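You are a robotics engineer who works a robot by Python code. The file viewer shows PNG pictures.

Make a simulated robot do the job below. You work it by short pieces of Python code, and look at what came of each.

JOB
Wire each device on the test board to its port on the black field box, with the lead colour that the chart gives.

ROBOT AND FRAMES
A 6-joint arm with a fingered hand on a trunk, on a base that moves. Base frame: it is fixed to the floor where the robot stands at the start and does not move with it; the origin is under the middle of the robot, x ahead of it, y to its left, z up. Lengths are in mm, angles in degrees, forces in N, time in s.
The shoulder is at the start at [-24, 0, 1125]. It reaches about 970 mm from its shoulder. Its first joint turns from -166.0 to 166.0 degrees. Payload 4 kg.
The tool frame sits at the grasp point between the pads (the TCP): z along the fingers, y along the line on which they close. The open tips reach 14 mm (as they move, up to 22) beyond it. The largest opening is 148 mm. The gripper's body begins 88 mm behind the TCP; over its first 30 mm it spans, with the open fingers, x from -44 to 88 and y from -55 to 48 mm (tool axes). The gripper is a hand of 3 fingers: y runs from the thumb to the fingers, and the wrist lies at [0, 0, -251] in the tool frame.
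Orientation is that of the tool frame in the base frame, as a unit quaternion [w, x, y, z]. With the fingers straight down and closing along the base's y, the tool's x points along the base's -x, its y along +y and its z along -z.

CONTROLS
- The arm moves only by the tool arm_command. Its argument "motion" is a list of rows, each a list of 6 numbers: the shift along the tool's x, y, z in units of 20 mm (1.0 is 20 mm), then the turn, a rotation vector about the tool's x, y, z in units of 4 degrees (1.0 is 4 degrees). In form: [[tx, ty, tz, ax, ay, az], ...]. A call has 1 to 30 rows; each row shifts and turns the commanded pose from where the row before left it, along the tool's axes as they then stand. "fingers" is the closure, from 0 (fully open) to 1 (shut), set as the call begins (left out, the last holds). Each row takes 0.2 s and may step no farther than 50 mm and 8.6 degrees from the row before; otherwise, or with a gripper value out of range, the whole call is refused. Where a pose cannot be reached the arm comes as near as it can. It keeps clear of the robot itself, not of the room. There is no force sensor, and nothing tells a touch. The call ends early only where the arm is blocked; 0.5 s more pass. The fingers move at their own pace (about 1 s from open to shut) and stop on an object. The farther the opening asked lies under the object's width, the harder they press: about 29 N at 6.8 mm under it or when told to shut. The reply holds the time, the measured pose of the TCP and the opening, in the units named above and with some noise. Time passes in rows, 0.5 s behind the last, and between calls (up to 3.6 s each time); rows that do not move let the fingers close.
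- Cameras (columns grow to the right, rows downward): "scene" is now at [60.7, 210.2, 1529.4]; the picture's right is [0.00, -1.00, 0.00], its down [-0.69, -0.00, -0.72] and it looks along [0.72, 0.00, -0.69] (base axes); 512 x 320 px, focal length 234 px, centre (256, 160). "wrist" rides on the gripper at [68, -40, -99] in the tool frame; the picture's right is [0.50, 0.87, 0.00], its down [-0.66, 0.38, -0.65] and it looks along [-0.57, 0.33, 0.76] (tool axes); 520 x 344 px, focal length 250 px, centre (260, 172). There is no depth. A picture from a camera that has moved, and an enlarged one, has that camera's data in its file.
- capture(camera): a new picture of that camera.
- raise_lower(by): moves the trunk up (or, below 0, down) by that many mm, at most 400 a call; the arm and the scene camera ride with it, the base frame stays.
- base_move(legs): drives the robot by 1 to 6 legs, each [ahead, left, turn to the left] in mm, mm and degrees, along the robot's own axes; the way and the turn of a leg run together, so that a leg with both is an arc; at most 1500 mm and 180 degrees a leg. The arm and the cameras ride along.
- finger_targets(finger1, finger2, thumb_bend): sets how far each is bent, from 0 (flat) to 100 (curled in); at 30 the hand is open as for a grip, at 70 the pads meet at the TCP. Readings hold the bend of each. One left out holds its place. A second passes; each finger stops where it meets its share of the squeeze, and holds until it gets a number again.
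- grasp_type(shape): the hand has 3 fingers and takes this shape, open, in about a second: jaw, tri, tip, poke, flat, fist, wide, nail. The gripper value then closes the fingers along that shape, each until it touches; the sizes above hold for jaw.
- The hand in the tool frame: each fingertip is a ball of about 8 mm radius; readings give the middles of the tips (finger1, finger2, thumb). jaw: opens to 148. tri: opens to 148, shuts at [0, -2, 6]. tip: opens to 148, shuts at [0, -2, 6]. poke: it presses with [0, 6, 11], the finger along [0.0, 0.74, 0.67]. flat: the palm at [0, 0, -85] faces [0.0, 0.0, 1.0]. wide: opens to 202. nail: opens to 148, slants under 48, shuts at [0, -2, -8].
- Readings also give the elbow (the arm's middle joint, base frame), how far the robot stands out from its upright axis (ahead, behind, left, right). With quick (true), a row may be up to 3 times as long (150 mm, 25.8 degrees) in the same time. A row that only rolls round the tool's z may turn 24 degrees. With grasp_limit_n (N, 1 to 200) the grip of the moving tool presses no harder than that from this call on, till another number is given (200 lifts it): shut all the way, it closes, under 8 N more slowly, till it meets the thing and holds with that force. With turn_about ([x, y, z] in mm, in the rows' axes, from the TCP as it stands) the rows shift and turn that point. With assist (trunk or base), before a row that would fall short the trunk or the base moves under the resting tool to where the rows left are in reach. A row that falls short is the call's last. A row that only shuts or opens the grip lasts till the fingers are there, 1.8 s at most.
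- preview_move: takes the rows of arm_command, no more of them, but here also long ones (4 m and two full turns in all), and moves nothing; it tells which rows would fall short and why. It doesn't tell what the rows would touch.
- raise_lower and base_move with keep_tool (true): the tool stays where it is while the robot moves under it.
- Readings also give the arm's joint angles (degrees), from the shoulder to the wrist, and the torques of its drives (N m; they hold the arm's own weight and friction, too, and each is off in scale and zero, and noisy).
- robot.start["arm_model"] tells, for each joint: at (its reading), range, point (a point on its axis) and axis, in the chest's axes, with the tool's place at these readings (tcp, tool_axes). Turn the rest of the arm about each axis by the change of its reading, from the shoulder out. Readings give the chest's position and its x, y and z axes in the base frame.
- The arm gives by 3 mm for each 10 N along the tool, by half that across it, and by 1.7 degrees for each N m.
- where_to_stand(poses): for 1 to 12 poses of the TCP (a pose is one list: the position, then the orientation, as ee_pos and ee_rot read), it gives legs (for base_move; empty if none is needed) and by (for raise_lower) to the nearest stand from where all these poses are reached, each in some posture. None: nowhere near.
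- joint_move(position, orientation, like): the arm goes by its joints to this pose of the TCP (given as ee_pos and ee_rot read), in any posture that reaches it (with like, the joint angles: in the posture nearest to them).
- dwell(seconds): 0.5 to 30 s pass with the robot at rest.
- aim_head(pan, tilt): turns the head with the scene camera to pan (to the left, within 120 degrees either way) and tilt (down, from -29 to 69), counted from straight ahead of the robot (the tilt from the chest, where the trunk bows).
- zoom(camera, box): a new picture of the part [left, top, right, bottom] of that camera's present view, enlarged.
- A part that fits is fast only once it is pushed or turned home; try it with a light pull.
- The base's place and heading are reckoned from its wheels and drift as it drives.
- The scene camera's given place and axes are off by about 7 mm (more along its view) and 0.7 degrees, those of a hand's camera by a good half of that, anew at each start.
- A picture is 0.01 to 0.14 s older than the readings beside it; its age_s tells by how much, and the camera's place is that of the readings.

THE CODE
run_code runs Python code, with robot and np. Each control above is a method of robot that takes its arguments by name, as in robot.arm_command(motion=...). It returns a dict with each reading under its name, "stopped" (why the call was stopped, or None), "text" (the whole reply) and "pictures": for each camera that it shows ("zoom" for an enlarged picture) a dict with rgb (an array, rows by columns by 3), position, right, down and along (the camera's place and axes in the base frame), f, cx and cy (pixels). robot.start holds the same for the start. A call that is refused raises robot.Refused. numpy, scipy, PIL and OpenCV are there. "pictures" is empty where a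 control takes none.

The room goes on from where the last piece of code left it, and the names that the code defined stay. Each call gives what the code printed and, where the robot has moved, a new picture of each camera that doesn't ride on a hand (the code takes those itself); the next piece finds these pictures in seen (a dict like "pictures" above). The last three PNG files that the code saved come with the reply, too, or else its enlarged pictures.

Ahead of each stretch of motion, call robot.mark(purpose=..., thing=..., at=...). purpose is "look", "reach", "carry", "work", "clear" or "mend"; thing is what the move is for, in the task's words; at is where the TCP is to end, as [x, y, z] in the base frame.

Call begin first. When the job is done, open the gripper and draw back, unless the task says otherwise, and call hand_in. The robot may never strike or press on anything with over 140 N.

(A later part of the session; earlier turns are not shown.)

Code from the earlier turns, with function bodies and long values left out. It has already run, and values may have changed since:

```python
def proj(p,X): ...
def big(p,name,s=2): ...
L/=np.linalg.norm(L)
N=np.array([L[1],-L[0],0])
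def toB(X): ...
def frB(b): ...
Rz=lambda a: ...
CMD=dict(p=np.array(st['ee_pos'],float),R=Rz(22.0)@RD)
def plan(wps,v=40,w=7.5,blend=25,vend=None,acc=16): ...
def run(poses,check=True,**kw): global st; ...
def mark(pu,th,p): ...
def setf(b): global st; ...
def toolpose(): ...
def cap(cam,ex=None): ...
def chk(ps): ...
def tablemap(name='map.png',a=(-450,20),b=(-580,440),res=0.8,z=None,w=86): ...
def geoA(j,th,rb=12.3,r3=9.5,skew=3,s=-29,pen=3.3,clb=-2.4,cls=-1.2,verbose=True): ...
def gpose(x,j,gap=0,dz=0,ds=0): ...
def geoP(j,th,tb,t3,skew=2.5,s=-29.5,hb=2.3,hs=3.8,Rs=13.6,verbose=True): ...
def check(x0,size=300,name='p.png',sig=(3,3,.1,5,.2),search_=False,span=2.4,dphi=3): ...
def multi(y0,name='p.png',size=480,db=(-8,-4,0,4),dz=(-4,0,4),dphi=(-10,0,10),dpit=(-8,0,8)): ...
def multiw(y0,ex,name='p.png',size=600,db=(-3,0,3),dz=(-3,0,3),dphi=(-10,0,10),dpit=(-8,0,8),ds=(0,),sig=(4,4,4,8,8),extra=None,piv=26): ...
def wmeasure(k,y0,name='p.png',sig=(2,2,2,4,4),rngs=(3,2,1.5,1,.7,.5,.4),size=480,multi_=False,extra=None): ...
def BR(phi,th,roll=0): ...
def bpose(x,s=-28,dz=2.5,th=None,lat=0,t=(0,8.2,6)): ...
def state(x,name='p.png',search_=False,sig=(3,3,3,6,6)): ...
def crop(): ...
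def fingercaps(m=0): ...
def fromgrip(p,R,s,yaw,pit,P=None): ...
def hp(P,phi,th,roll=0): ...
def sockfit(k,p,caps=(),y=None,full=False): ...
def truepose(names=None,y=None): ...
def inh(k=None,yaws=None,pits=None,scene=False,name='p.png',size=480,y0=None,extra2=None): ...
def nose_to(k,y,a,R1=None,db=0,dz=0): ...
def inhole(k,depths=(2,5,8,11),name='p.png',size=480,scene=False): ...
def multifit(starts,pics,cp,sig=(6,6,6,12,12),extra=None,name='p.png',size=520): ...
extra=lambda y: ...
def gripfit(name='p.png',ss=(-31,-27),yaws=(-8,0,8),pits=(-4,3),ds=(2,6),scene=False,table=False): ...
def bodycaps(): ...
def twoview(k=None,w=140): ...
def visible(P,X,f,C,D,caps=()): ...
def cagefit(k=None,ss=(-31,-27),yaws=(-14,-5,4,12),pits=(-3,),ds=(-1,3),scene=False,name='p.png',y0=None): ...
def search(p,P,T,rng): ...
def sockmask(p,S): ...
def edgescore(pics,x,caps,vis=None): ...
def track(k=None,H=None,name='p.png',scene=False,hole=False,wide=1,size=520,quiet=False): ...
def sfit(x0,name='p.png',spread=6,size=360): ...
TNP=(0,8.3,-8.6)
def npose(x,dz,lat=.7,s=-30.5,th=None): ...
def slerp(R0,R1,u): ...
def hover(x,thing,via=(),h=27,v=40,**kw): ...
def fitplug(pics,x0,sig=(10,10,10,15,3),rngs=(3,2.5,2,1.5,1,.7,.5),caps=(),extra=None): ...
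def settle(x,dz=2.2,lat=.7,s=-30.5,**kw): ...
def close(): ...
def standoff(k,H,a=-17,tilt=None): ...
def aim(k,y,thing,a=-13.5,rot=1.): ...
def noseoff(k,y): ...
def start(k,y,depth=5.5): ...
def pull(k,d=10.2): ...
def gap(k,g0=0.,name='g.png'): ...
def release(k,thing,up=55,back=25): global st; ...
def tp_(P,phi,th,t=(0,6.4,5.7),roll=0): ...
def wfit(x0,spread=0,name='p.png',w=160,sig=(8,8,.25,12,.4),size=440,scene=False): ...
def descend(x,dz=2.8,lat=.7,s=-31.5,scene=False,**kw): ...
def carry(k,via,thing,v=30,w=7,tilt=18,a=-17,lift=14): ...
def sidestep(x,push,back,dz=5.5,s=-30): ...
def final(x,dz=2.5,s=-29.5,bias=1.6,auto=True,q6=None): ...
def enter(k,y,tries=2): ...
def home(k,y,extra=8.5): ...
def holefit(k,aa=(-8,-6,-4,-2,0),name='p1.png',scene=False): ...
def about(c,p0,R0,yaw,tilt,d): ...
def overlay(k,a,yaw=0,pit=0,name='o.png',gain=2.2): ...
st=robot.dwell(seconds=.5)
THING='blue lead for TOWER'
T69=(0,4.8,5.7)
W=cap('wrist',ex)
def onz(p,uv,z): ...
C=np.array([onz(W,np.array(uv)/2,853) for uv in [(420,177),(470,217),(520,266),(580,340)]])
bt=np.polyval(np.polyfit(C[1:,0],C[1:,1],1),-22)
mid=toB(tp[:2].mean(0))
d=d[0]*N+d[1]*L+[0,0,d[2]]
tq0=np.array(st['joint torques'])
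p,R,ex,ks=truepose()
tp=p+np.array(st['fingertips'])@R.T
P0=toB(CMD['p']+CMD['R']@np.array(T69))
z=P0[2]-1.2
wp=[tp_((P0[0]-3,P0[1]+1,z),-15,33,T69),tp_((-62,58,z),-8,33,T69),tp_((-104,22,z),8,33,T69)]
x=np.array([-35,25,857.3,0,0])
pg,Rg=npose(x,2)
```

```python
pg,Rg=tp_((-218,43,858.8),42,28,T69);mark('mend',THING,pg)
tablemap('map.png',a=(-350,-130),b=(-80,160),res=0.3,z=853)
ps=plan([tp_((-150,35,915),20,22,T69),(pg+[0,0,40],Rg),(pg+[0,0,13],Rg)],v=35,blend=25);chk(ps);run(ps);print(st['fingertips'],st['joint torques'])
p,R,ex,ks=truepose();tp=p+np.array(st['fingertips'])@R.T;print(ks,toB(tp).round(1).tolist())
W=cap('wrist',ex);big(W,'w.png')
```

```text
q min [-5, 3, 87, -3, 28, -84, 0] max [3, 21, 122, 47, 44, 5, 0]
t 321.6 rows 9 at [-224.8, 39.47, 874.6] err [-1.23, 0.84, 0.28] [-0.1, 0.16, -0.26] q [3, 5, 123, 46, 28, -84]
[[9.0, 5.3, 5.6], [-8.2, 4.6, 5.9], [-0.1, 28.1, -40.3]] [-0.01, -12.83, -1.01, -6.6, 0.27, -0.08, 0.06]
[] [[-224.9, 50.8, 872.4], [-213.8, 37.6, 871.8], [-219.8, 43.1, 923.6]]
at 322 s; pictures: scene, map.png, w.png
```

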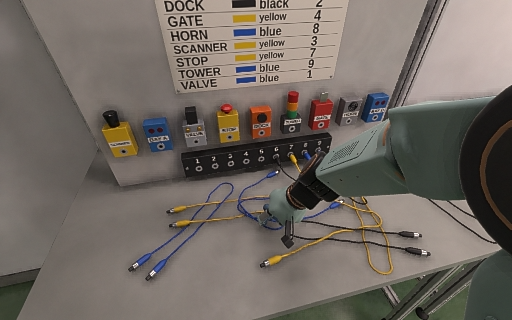

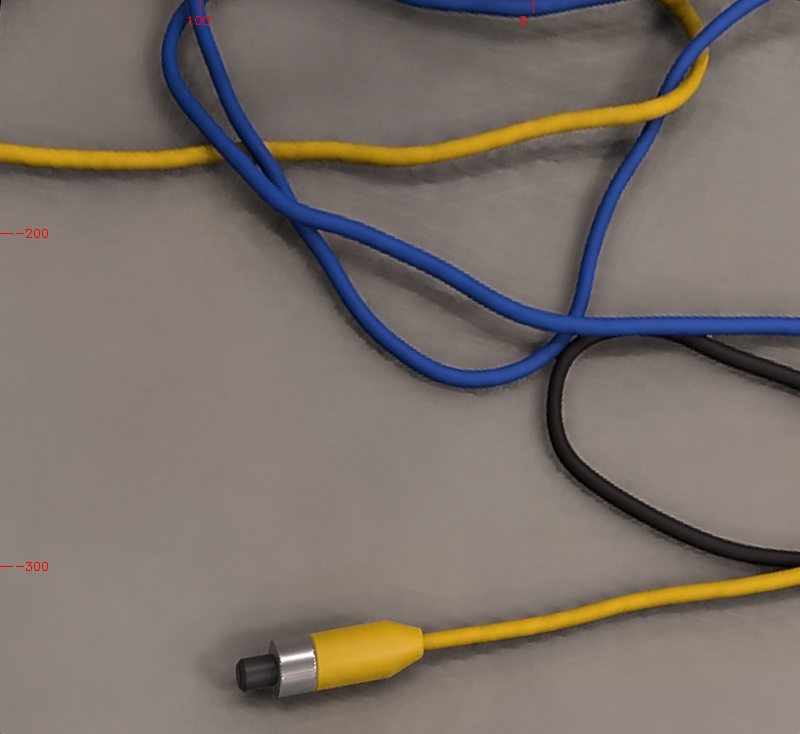

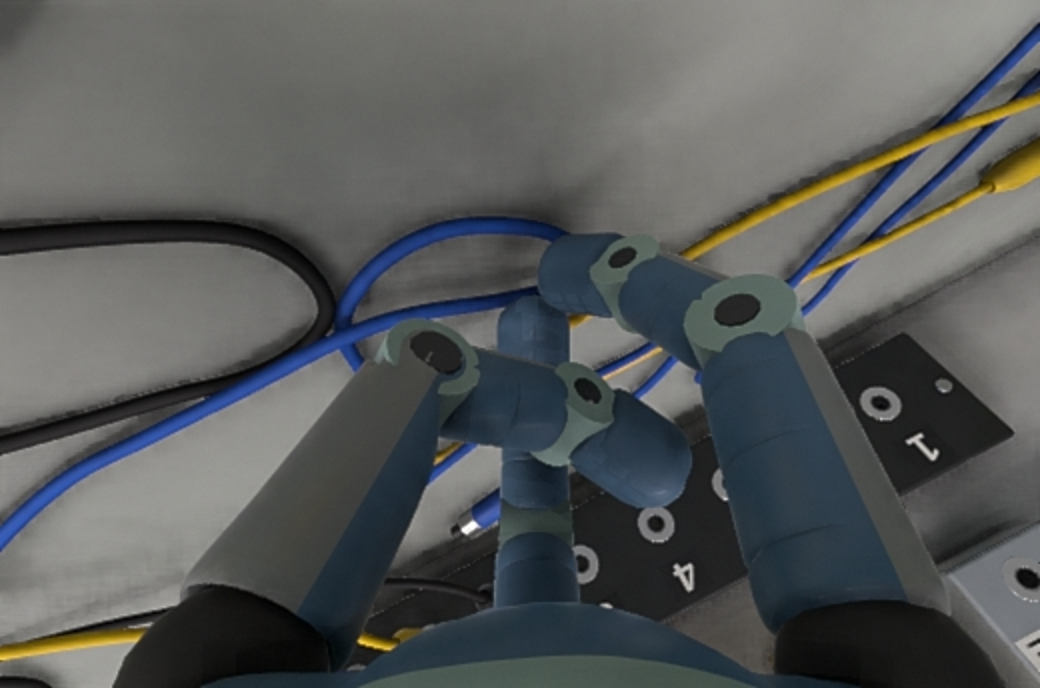

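```python
mid=toB(tp[:2].mean(0));d=np.array([-225,50,858.6])-mid;d=d[0]*N+d[1]*L+[0,0,d[2]];tq0=np.array(st['joint torques'])
run(plan([(CMD['p']+d*[1,1,.4],CMD['R']),(CMD['p']+d,CMD['R'])],v=6,blend=3));dq=np.array(st['joint torques'])-tq0;print(st['fingertips'],dq.round(2));big(cap('wrist'),'w0.png')
if dq[1]>.7:
    P0=toB(CMD['p']+CMD['R']@np.array(T69));z=P0[2]-.6
    wp=[tp_((P0[0]-3,P0[1],z),42,28,T69),tp_((-303,29,z),25,28,T69)];mark('work',THING,wp[-1][0])
    ps=plan(wp,v=11,w=3,blend=5,acc=6);chk(ps);run(ps);print(st['fingertips'],st['joint torques']);big(cap('wrist'),'w.png');tablemap('map.png',a=(-350,20),b=(-150,200),res=0.5,z=856)
```

```text
t 323.0 rows 3 at [-229.33, 43.23, 863.2] err [-0.22, -0.47, 2.13] [0.03, 0.11, -0.15] q [2, 6, 124, 50, 26, -86]
[[9.0, 5.3, 5.6], [-8.2, 4.6, 5.9], [0.1, 27.7, -38.8]] [ 0.1  1.8  0.1  1.8 -0.2 -0.1 -0. ]
q min [0, -5, 125, 51, 13, -88, 0] max [2, 6, 142, 62, 25, -84, 0]
t 325.4 rows 9 at [-307.31, 25.49, 864.7] err [2.63, -0.43, 3.82] [0.16, -0.19, -0.2] q [0, -6, 142, 61, 13, -82]
[[12.0, 5.0, 6.7], [-5.2, 1.8, 3.3], [-0.1, 28.6, -39.3]] [0.28, -3.07, -0.97, 1.06, -0.49, 0.88, 0.06]
at 331 s; pictures: scene, w0.png, w.png, map.png
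```

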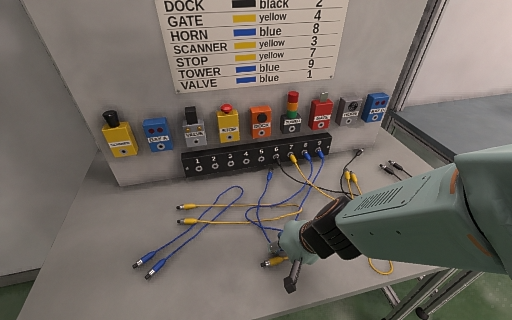

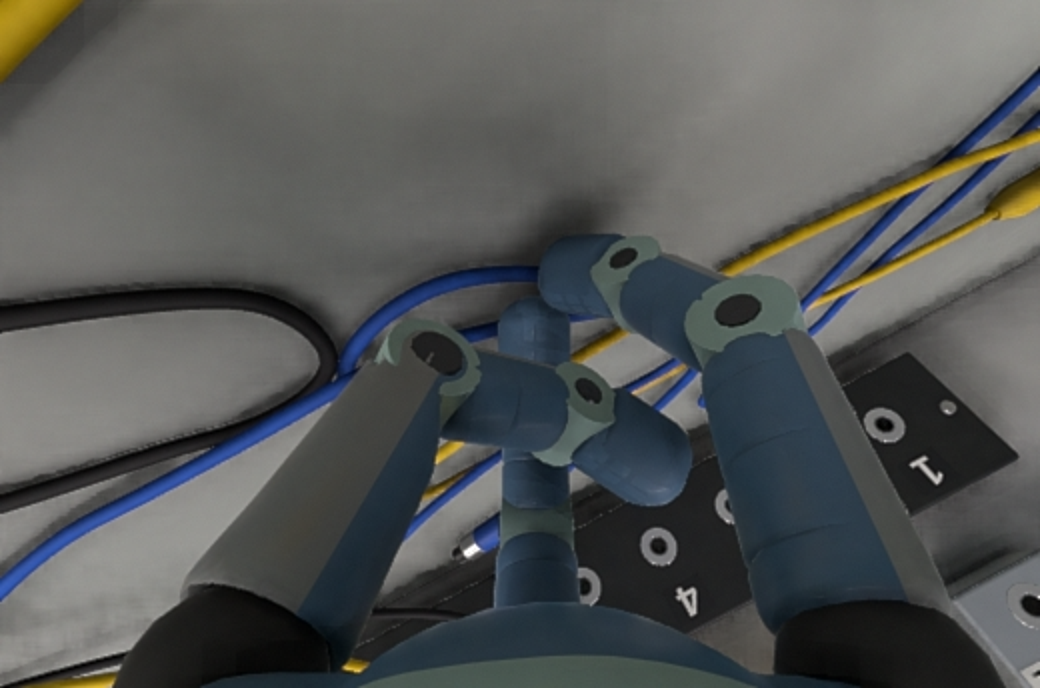

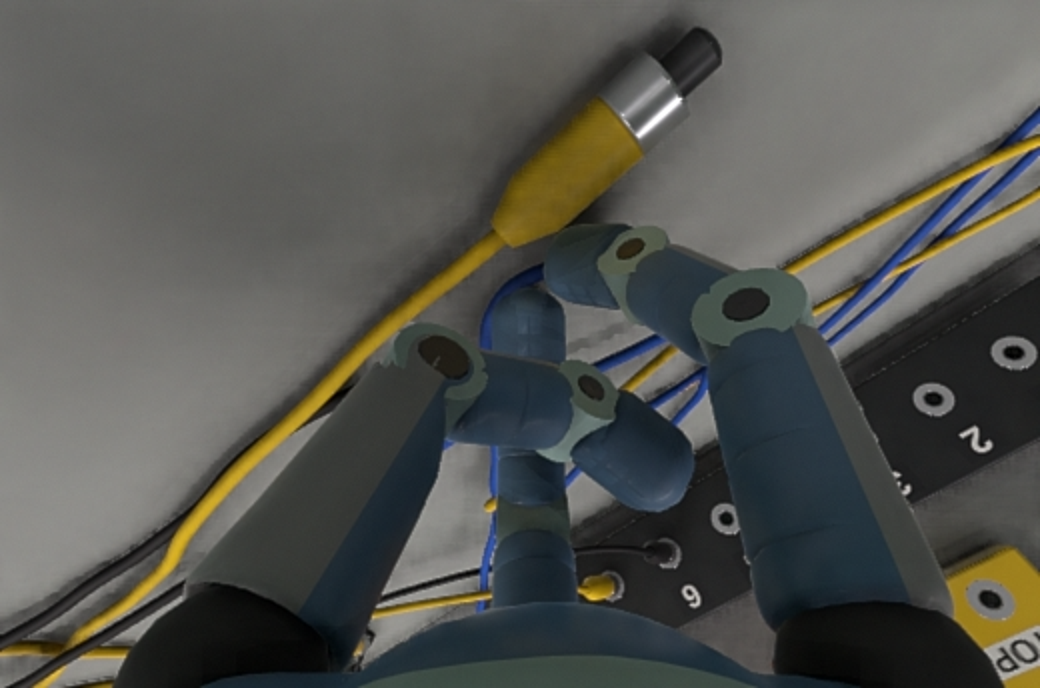

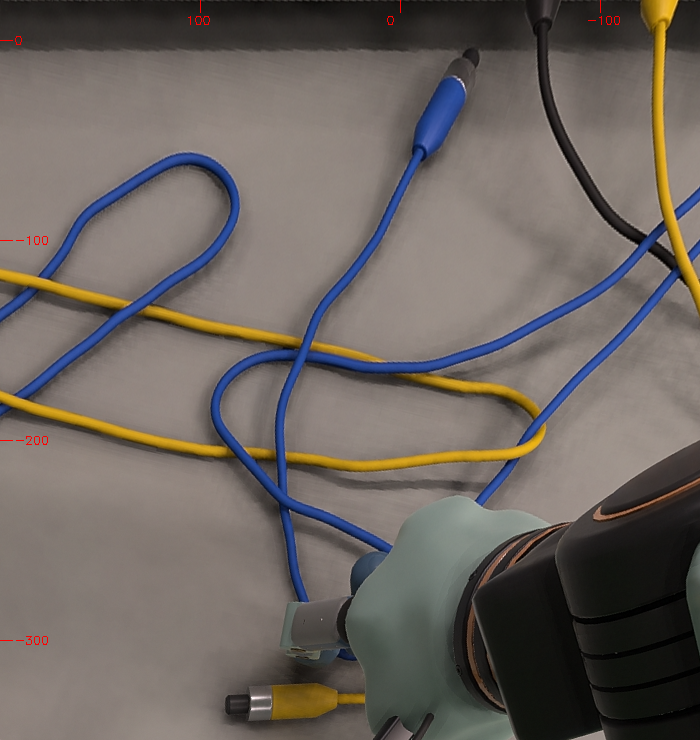

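```python
pg,Rg=tp_((-262,55,876),8,24,T69);mark('mend',THING,pg)
run(plan([(CMD['p']+[0,0,17]+4*N,CMD['R']),(pg,Rg)],v=16,blend=6));print(st['fingertips'],st['joint torques'])
p,R,ex,ks=truepose();tp=p+np.array(st['fingertips'])@R.T;print(ks,toB(tp).round(1).tolist())
W=cap('wrist',ex);big(W,'w.png');tablemap('map.png',a=(-350,20),b=(-250,200),res=0.5,z=856)
```

```text
t 332.4 rows 5 at [-270.06, 53.72, 879.0] err [-0.95, -0.22, 0.24] [0.16, 0.21, 0.02] q [-12, -2, 131, -12, 16, 13]
[[9.5, 4.7, 6.3], [-9.1, 4.8, 6.9], [0.2, 27.6, -39.5]] [0.11, -10.89, -0.87, -6.52, 0.02, -0.44, 0.04]
[] [[-264.1, 64.2, 875.7], [-261.2, 45.9, 875.1], [-260.4, 55.2, 926.8]]
at 333 s; pictures: scene, w.png, map.png
```

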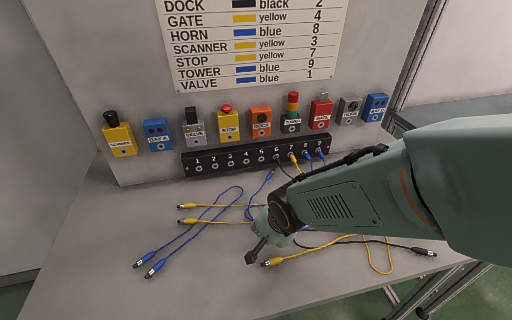

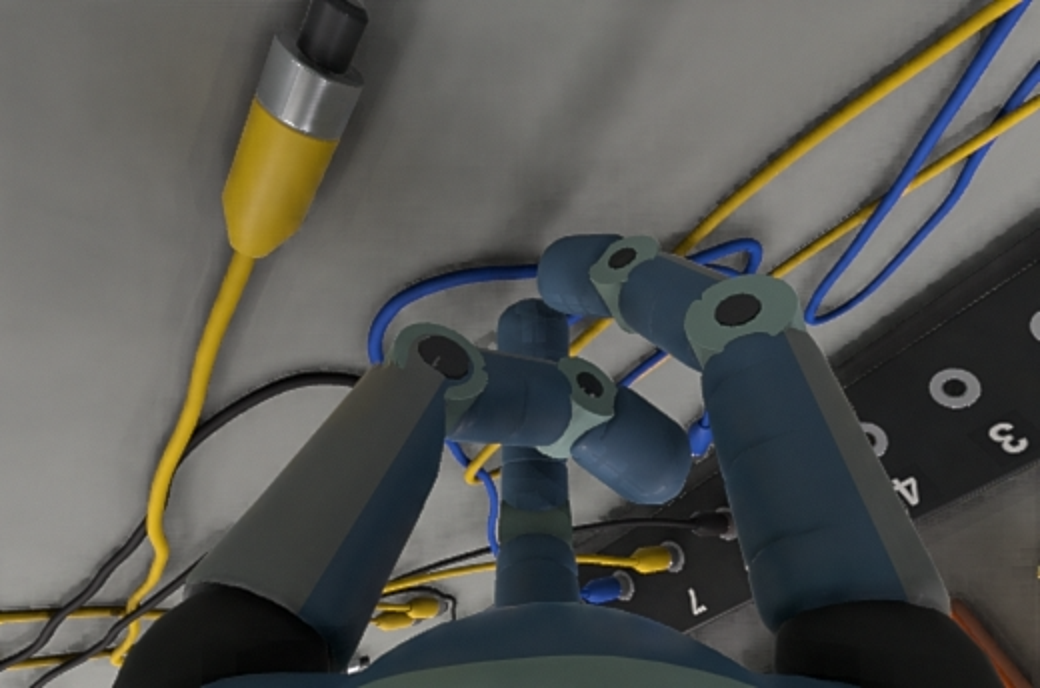

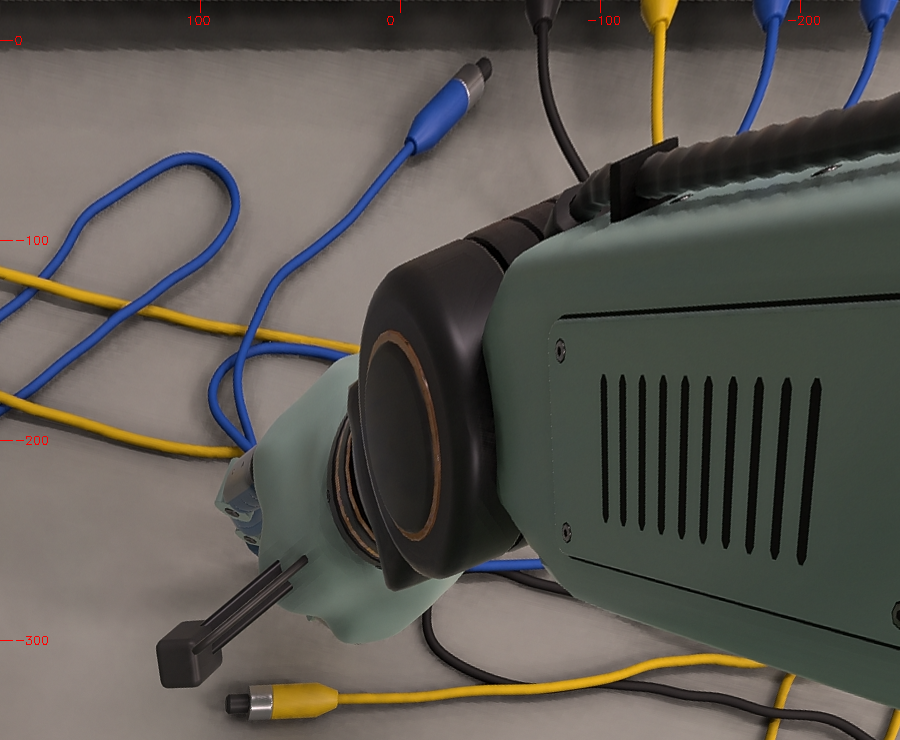

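```python
pg,Rg=tp_((-72,13.5,858.8),-38,28,T69);mark('mend',THING,pg)
ps=plan([tp_((-215,48,900),0,24,T69),tp_((-100,22,895),-32,28,T69),(pg+[0,0,13],Rg)],v=35,blend=20);chk(ps);run(ps);print(st['fingertips'],st['joint torques'])
p,R,ex,ks=truepose();tp=p+np.array(st['fingertips'])@R.T;print(ks,toB(tp).round(1).tolist())
W=cap('wrist',ex);big(W,'w.png');tablemap('map.png',a=(-350,20),b=(-250,200),res=0.5,z=854)
```

```text
q min [-13, -2, 90, -37, 17, 17, 0] max [-12, 24, 129, -14, 41, 76, 0]
t 335.4 rows 9 at [-77.86, 17.78, 873.6] err [0.7, -0.71, -0.95] [-0.13, 0.11, -0.18] q [-12, 24, 90, -37, 41, 76]
[[9.5, 4.7, 6.3], [-9.1, 4.8, 6.9], [-1.0, 27.4, -39.8]] [-0.97, -20.19, -0.91, -7.41, -0.38, -0.16, 0.12]
['4:40', 0.01] [[-65.5, 19.4, 871.3], [-76.7, 4.5, 870.9], [-73.2, 12.3, 922.7]]
at 335 s; pictures: scene, w.png, map.png
```

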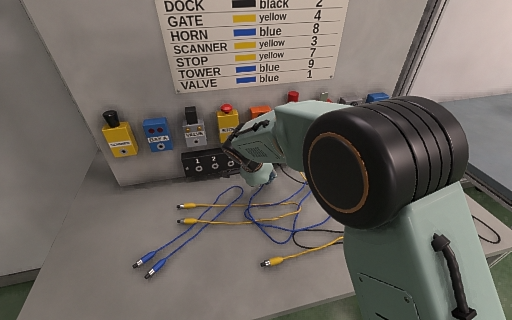

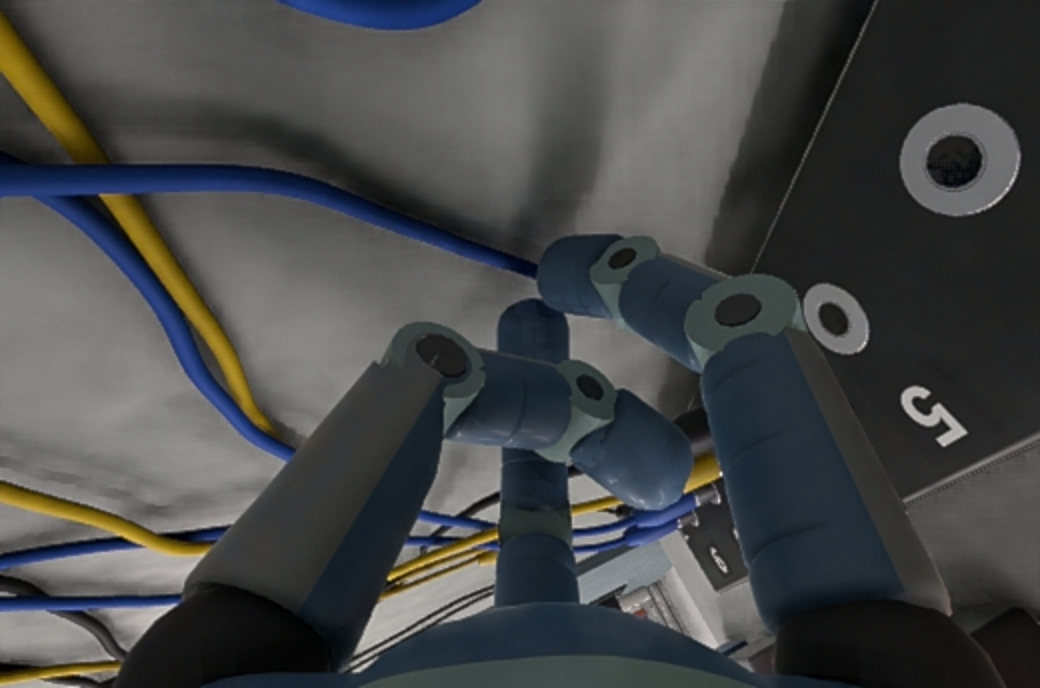

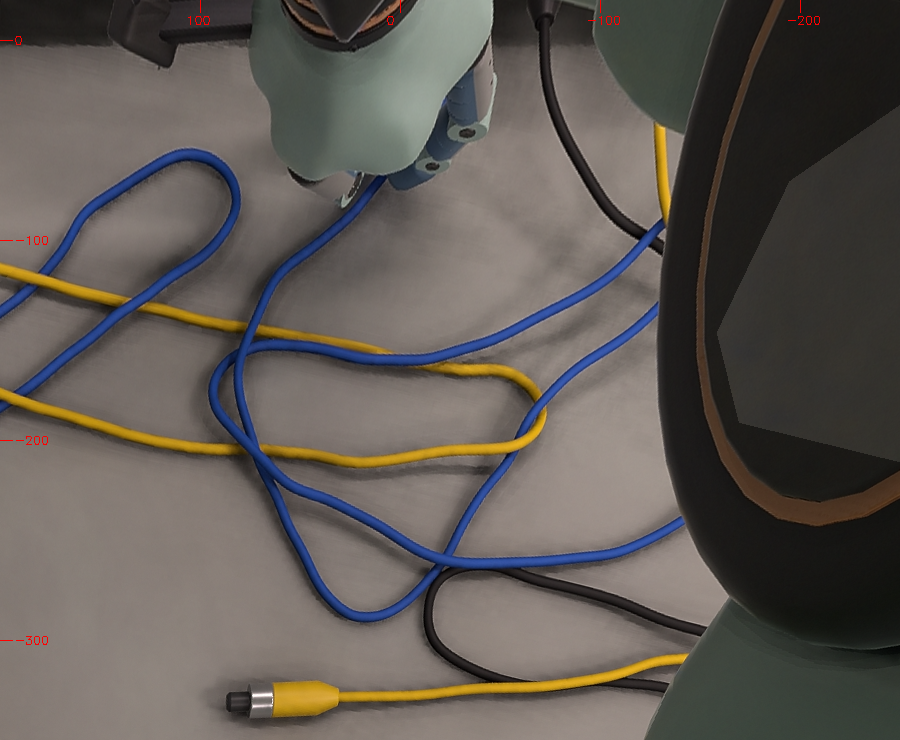

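```python
def pressdrag(P,path,phi,th=28,lift=17):
    """set the two fingertips on a cable at P, drag along path [(a,b,heading)], lift"""
    p,R,ex,ks=truepose();mid=toB((p+np.array(st['fingertips'])@R.T)[:2].mean(0));d=np.array(P,float)-mid;d=d[0]*N+d[1]*L+[0,0,d[2]];tq0=np.array(st['joint torques'])
    run(plan([(CMD['p']+d*[1,1,.4],CMD['R']),(CMD['p']+d,CMD['R'])],v=6,blend=3));dq=np.array(st['joint torques'])-tq0;print(st['fingertips'],dq.round(2))
    if dq[1]<.7: print('no contact');return False
    P0=toB(CMD['p']+CMD['R']@np.array(T69));o=P0-np.array(P,float);z=P0[2]-(.6 if dq[1]<3 else 0)
    wp=[tp_((a+o[0],b+o[1],z),h,th,T69) for a,b,h in path];mark('work',THING,wp[-1][0])
    ps=plan(wp,v=11,w=3,blend=8,acc=6);chk(ps);run(ps);print(st['fingertips'],st['joint torques']);big(cap('wrist'),'w0.png');return True
ok=pressdrag((-72,11.5,858.9),[(-98,35,-42),(-129,58,-32)],-38)
tablemap('map.png',a=(-350,20),b=(-250,200),res=0.5,z=854)
```

```text
t 336.5 rows 3 at [-78.55, 16.87, 864.0] err [0.3, -0.53, 1.43] [-0.04, -0.09, -0.2] q [-13, 25, 91, -39, 40, 77]
[[8.5, 5.4, 5.3], [-9.1, 4.8, 6.9], [-1.0, 27.4, -39.8]] [ 0.2  2.2 -0.1  1.3  0.2  0.1 -0. ]
q min [-19, 19, 92, -45, 36, 79, 0] max [-13, 25, 103, -39, 42, 86, 0]
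t 338.6 rows 8 at [-133.88, 64.18, 864.0] err [2.83, 0.23, 2.55] [-0.22, -0.21, -0.17] q [-19, 19, 103, -45, 36, 85]
[[8.0, 5.6, 6.0], [-7.5, -2.6, 2.7], [0.4, 27.7, -40.6]] [-1.15, -13.8, -1.04, -4.54, 0.44, 0.39, 0.1]
at 339 s; pictures: scene, w0.png, map.png
```

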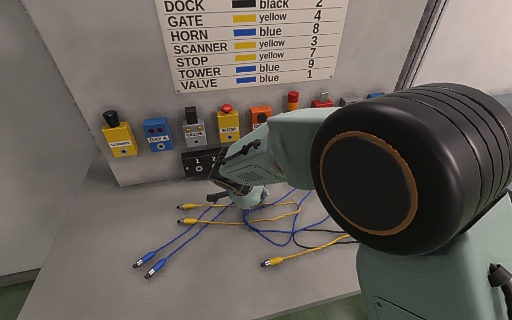

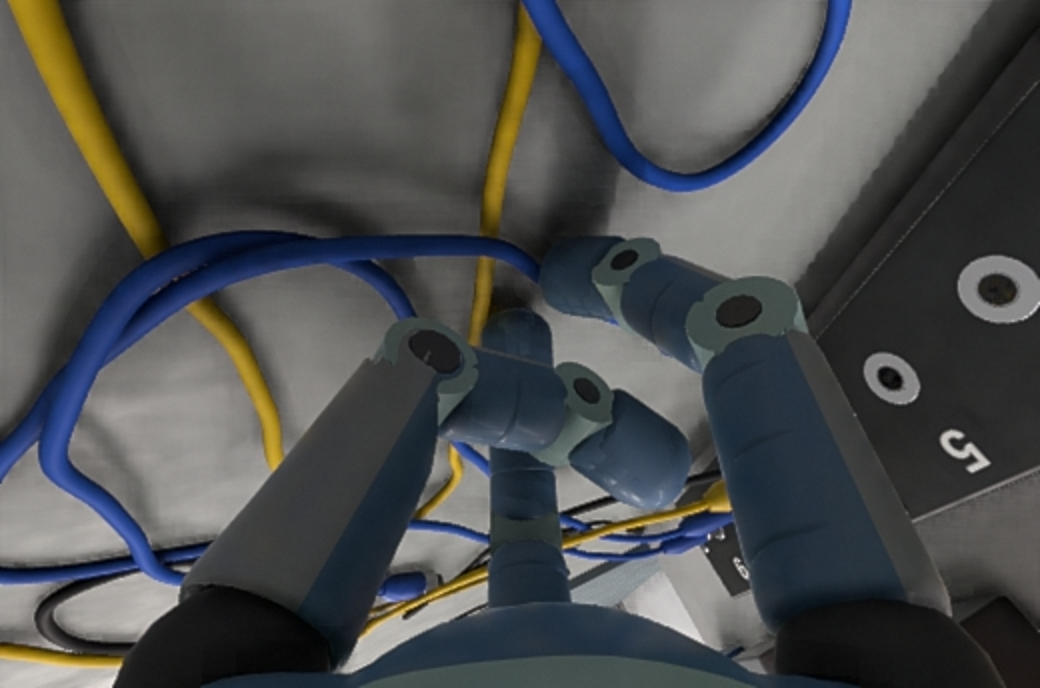

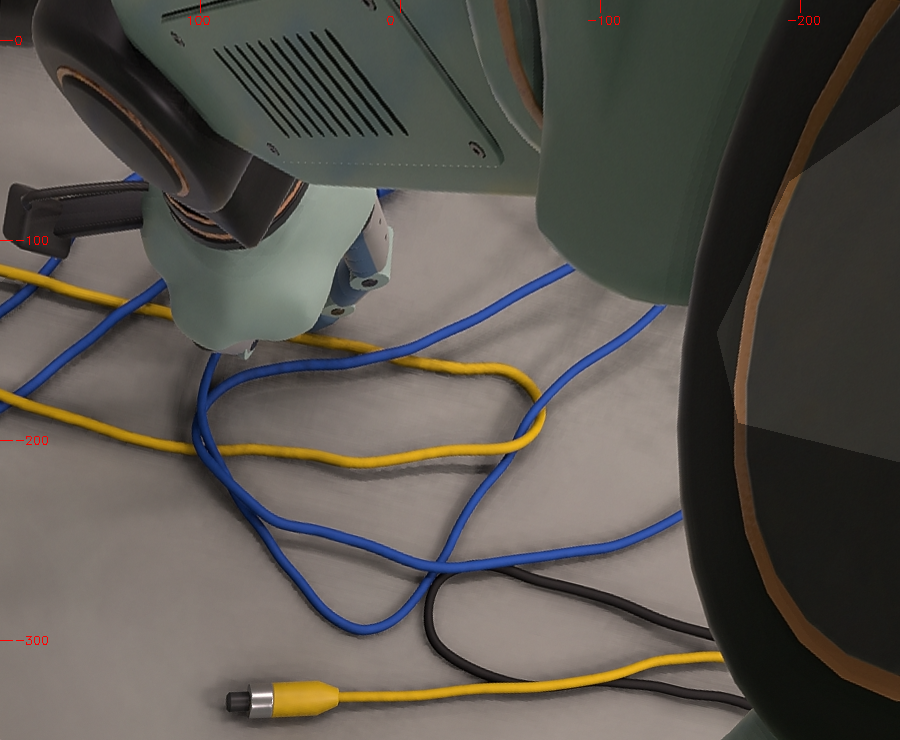

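```python
x=np.array([-62,0,857.3,-42,0]);pg,Rg=npose(x,2);mark('reach',THING,pg)
run(plan([(CMD['p']+[0,0,18],CMD['R']),(pg+[0,0,42],Rg)],v=22,blend=8));run([(CMD['p'],CMD['R'])],fingers=.815);setf([None,None,100])
big(cap('wrist'),'w.png');tablemap('map.png',a=(-350,20),b=(-250,200),res=0.5,z=856)
```

```text
t 340.4 rows 5 at [-89.95, 25.77, 891.3] err [-0.86, 0.75, 0.8] [0.12, 0.1, 0.15] q [-10, 25, 82, -18, 53, 62]
t 341.1 rows 1 at [-89.49, 25.59, 891.4] err [-0.47, 0.54, 0.86] [0.11, 0.11, 0.14] q [-10, 25, 82, -18, 53, 61]
bend [68.0, 68.0, 100.0] tips [[19.2, 11.2, -8.1], [-19.0, 11.0, -7.9], [0.0, 27.9, -39.8]]
at 342 s; pictures: scene, w.png, map.png
```

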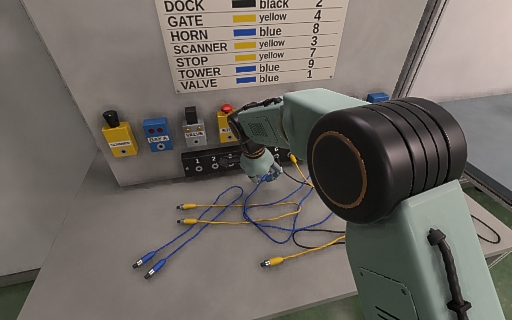

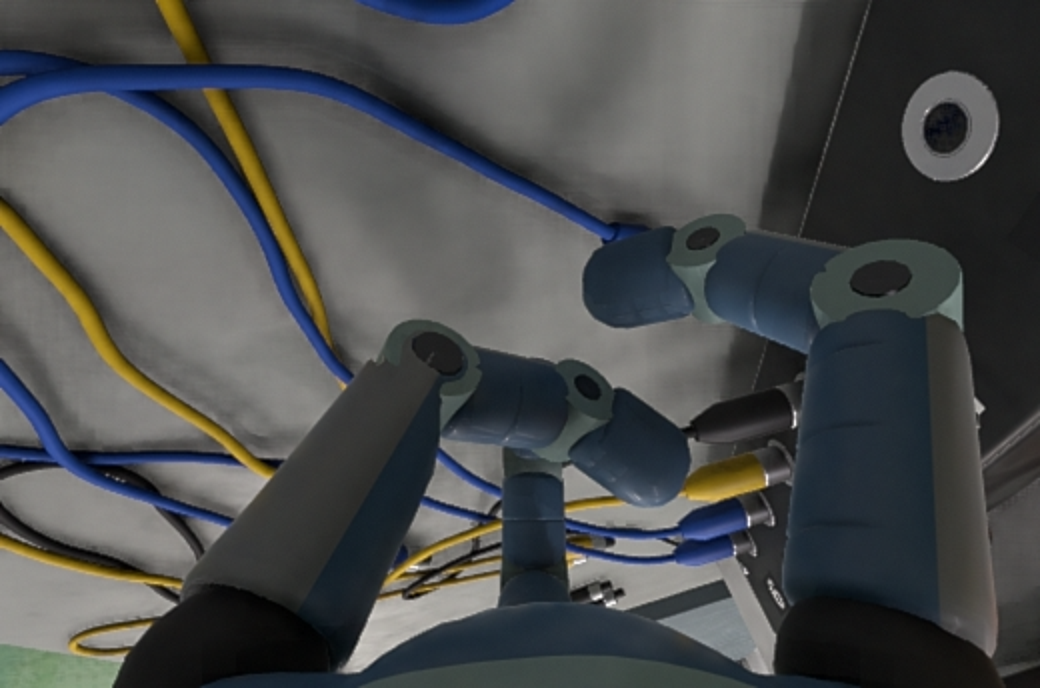

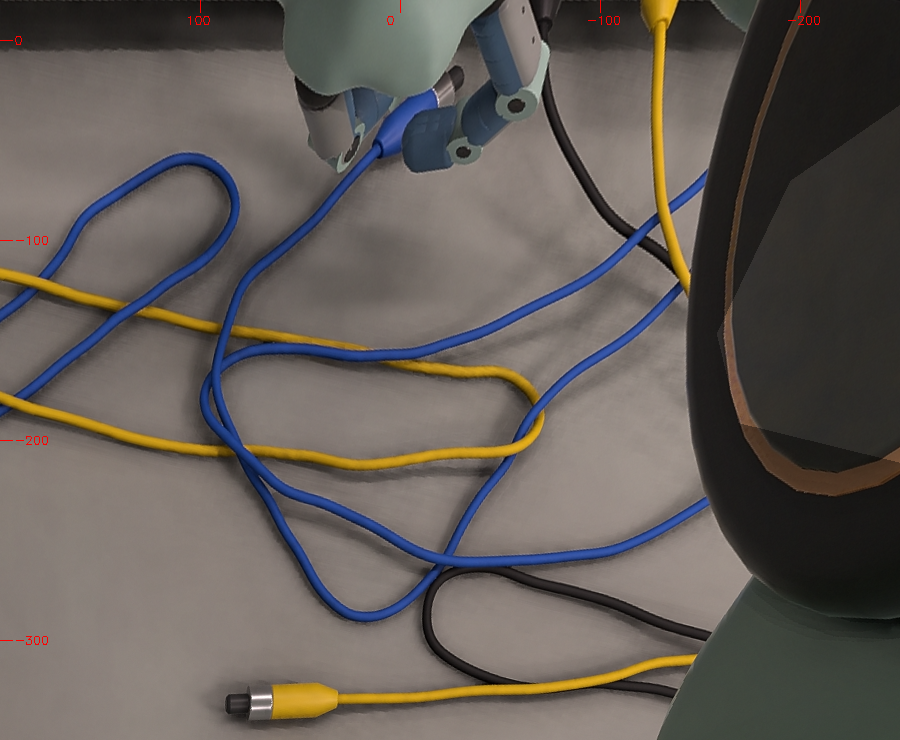

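```python
x=sfit((-25,-22,-47),'p1.png',spread=3)
p,R=toolpose();tp=p+np.array(st['fingertips'])@R.T
J=[(c[1]-p)@R for c in fingercaps(0)];print(np.round(J,1).tolist())
W=cap('wrist');S=cap('scene')
def onplane(pic,uv,n,off):
    d=pic['along']+(uv[0]-pic['cx'])/pic['f']*pic['right']+(uv[1]-pic['cy'])/pic['f']*pic['down'];o=(pic['position']-p)@R;d=d@R;t=(off-o@n)/(d@n);return o+t*d-off*n
for off in (9,11):
    print(off,onplane(W,(440,139),np.array([.5,-.866,0]),off).round(1),onplane(W,(351,119),np.array([.5,-.866,0]),off-1).round(1))
    for ab in ((-32.5,-58),(-56,-32)):
        print('   scene',onplane(S,proj(S,frB(np.array([*ab,856.]))),np.array([-.5,-.866,0]),off).round(1))
for h in (-47,-40,-35,-30):
    pg,Rg=npose(x,2.5,.7,-32);c=pg+Rg@np.array(TNP);Q=Rz(h-x[3]);pg=c+Q@(pg-c);Rg=Q@Rg
    print(h,[toB(pg+Rg@J[i]).round(0).tolist() for i in (0,3,4,8)])
```

```text
[-26.25, -20.54, 857.29, -47.46, -0.53] sc 1446 58 58
[[53.9, 31.1, -41.7], [39.1, 22.7, -9.3], [19.2, 11.2, -8.1], [-53.6, 31.0, -41.5], [-38.9, 22.5, -9.1], [-19.0, 11.0, -7.9], [0.0, -24.0, -34.0], [-0.0, 11.0, -27.0], [0.0, 27.9, -39.8]]
9 [ 52.3  30.2 -42.6] [ 36.8  21.2 -12.7]
   scene [-53.1  30.7 -43.9]
   scene [-38.1  22.  -15.6]
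11 [ 51.6  29.8 -44.7] [ 36.6  21.1 -15.7]
   scene [-53.1  30.6 -46.9]
   scene [-38.2  22.  -18.8]
-47 [[1.0, 31.0, 898.0], [-78.0, -42.0, 898.0], [-67.0, -33.0, 864.0], [-40.0, -4.0, 895.0]]
-40 [[-3.0, 37.0, 898.0], [-72.0, -46.0, 898.0], [-62.0, -35.0, 864.0], [-40.0, -3.0, 895.0]]
-35 [[-6.0, 40.0, 898.0], [-68.0, -48.0, 898.0], [-59.0, -36.0, 864.0], [-39.0, -2.0, 895.0]]
-30 [[-9.0, 44.0, 898.0], [-63.0, -49.0, 898.0], [-55.0, -37.0, 864.0], [-39.0, -2.0, 895.0]]
at 342 s; pictures: p1.png
```

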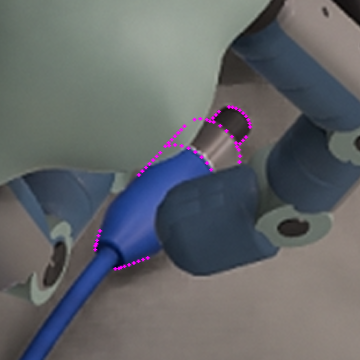

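```python
pg,Rg=tp_((-245,57.5,858.8),30,23,T69);mark('mend',THING,pg);setf([69,69,None])
ps=plan([tp_((-200,50,900),15,22,T69),(pg+[0,0,14],Rg)],v=35,blend=20);chk(ps);run(ps);print(st['fingertips'],st['joint torques'])
p,R,ex,ks=truepose();tp=p+np.array(st['fingertips'])@R.T;print(ks,toB(tp).round(1).tolist())
W=cap('wrist',ex);big(W,'w.png')
```

```text
bend [71.0, 71.0, 100.0] tips [[7.2, 3.0, 3.1], [-6.7, 2.5, 1.9], [0.4, 28.7, -39.1]] 
q min [-10, 1, 84, -18, 22, -47, 0] max [-5, 24, 126, 24, 51, 60, 0]
t 346.6 rows 12 at [-249.48, 54.48, 876.4] err [1.29, -0.11, 0.54] [-0.02, -0.05, -0.4] q [-5, 1, 126, 24, 22, -46]
[[9.4, 4.5, 6.7], [-9.1, 5.0, 5.7], [-0.6, 27.4, -39.5]] [-0.29, -11.35, -0.92, -6.92, 0.02, -0.16, 0.1]
[] [[-248.2, 65.6, 872.3], [-239.0, 49.5, 873.4], [-240.7, 58.4, 923.8]]
at 347 s; pictures: scene, w.png
```

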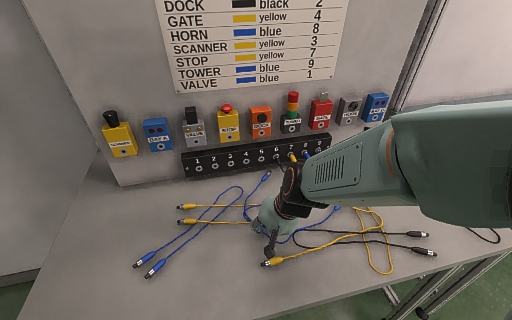

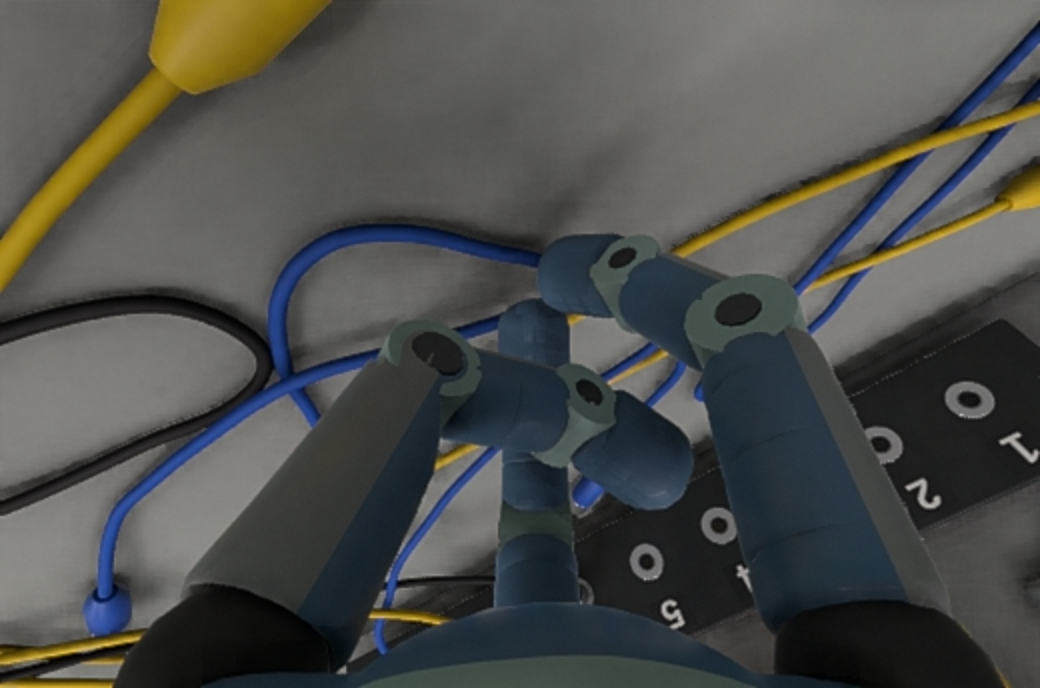

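```python
C=np.array([onz(W,np.array(uv)/2,853) for uv in [(400,235),(450,243),(530,259)]]);print(C.round(1))
bt=np.polyval(np.polyfit(C[:,0],C[:,1],1),-251);print(bt)
ok=pressdrag((-251,(bt+54)/2,859.),[(-256,54,30),(-301,64,24)],30,23)
tablemap('map0.png',a=(-350,20),b=(-250,200),res=0.5,z=856)
if ok:
    mark('reach',THING,frB([-90,25,890]))
    run(plan([(CMD['p']+[0,0,20],CMD['R']),tp_((-255,55,915),10,18,T69)],v=25,blend=8,vend=12));tablemap('map.png',a=(-350,20),b=(-250,200),res=0.5,z=856)
```

```text
[[-275.7   36.5  853. ]
 [-264.4   44.3  853. ]
 [-242.2   58.2  853. ]]
52.59396210993344
t 348.0 rows 4 at [-258.09, 49.43, 863.3] err [-0.01, -0.39, 1.67] [0.08, -0.09, -0.0] q [-4, 2, 128, 29, 20, -52]
[[8.8, 6.1, 6.2], [-7.4, 6.0, 6.5], [-0.1, 28.2, -38.3]] [ 0.7  1.  -0.   1.9 -0.   0.1 -0.1]
q min [-9, -4, 129, 18, 14, -51, 0] max [-4, 1, 138, 28, 19, -33, 0]
t 349.8 rows 6 at [-308.22, 60.68, 864.0] err [0.69, -1.26, 3.04] [0.29, -0.32, -0.34] q [-9, -4, 138, 19, 14, -33]
[[0.7, 0.4, 3.9], [-11.3, 9.7, 6.5], [0.5, 27.8, -38.6]] [-1.95, -5.35, -0.9, -2.69, 0.14, 1.18, 0.1]
t 351.3 rows 5 at [-262.26, 52.73, 919.5] err [-0.21, -1.46, 0.6] [0.11, 0.26, 0.05] q [-11, -4, 122, -4, 32, 3]
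at 351 s; pictures: scene, w0.png, map0.png, map.png
```

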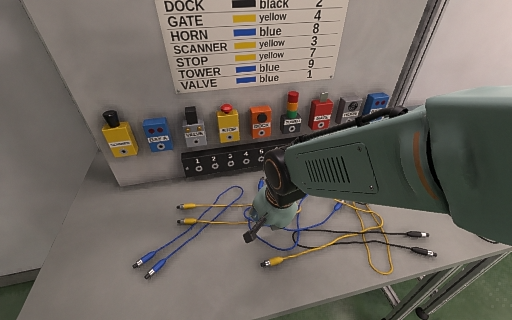

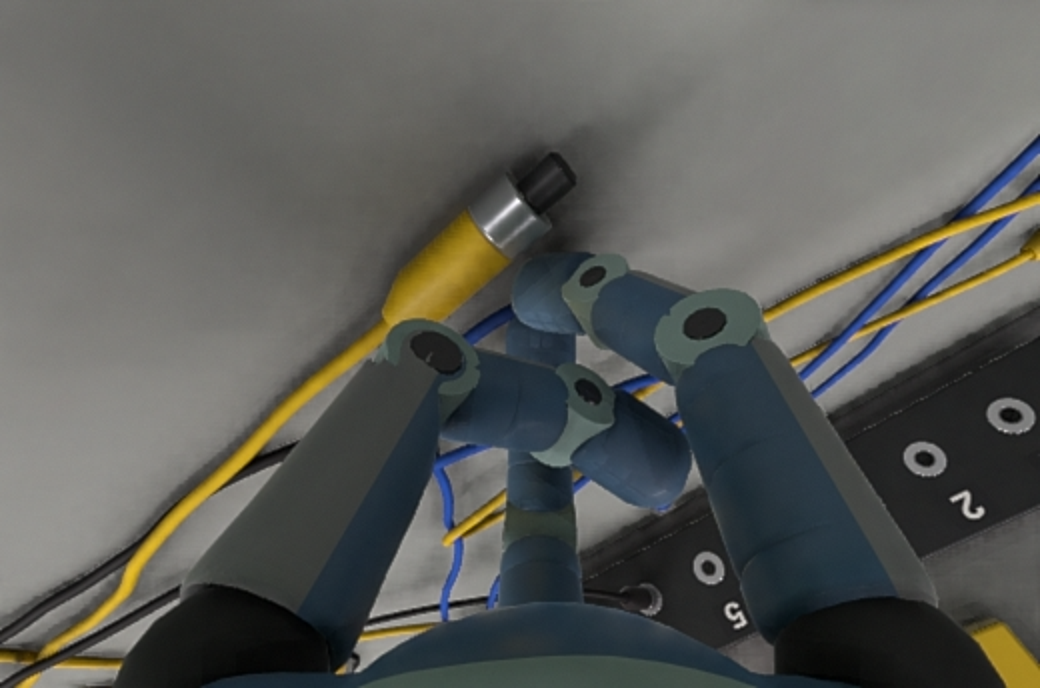

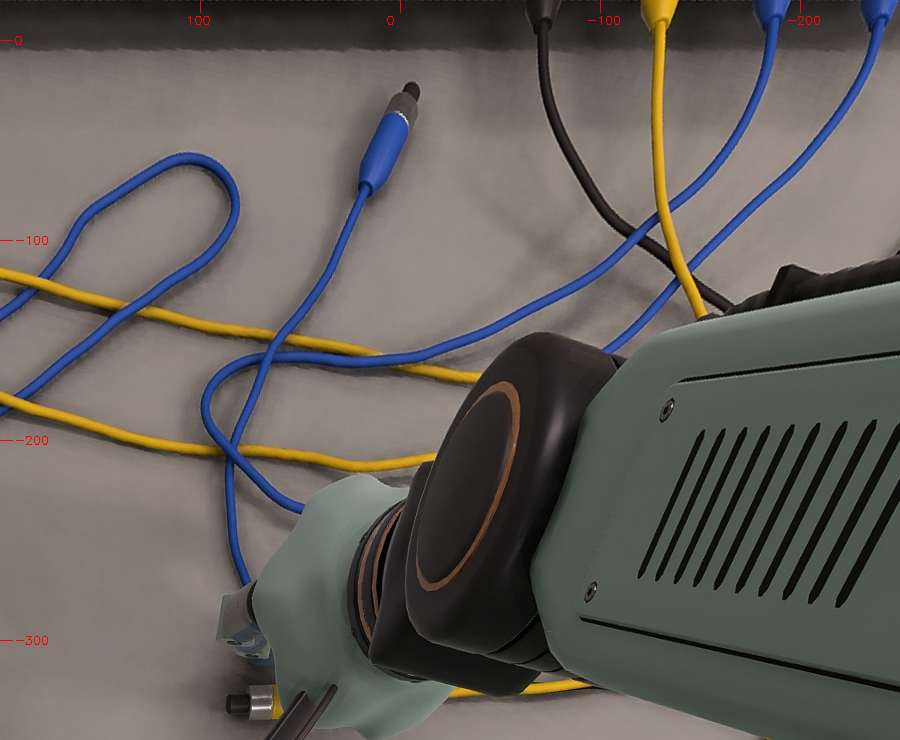

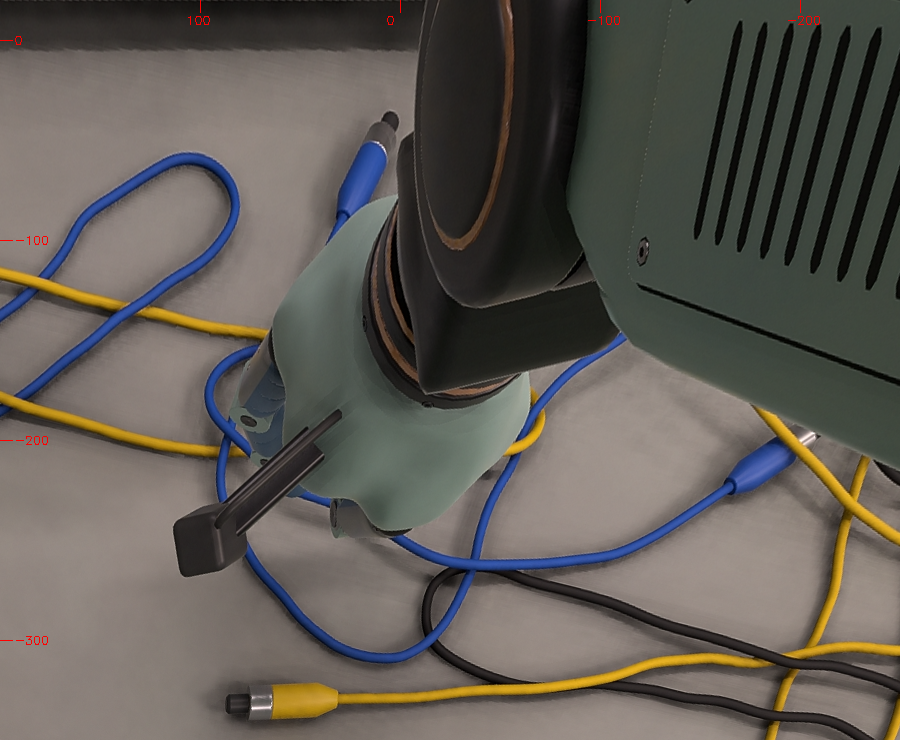

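```python
x=sfit((-45,7,-28),'p1.png',spread=3)
hover(x,THING);x=wfit(x,spread=1.5);big(cap('wrist'),'w.png')
```

```text
[-50.86, 9.76, 857.29, -26.05, -0.5] sc 2378 92 92
q min [-11, -2, 84, -15, 32, 6, 0] max [-9, 25, 121, -5, 47, 43, 0]
t 353.3 rows 8 at [-83.17, 25.2, 873.1] err [0.4, -1.17, -1.15] [-0.03, 0.06, -0.02] q [-8, 25, 84, -15, 46, 43]
[[19.2, 11.3, -7.5], [-18.7, 10.8, -8.2], [-0.2, -21.2, -7.9]]
bend [68.0, 68.0, 99.0] tips [[19.2, 11.3, -7.5], [-18.7, 10.8, -8.2], [0.1, 26.5, -37.0]] 
[-50.88, 11.29, 857.4, -26.13, -0.62] sc 1519 inl 49/49 [] balls [[-26.3, 17.6, 27.5], [-26.9, -20.3, 28.0]] hand-cmd [0.2, -1.1, -0.9] tq [-20.33, -7.8, -0.19]
at 354 s; pictures: scene, p1.png, p.png, w.png
```

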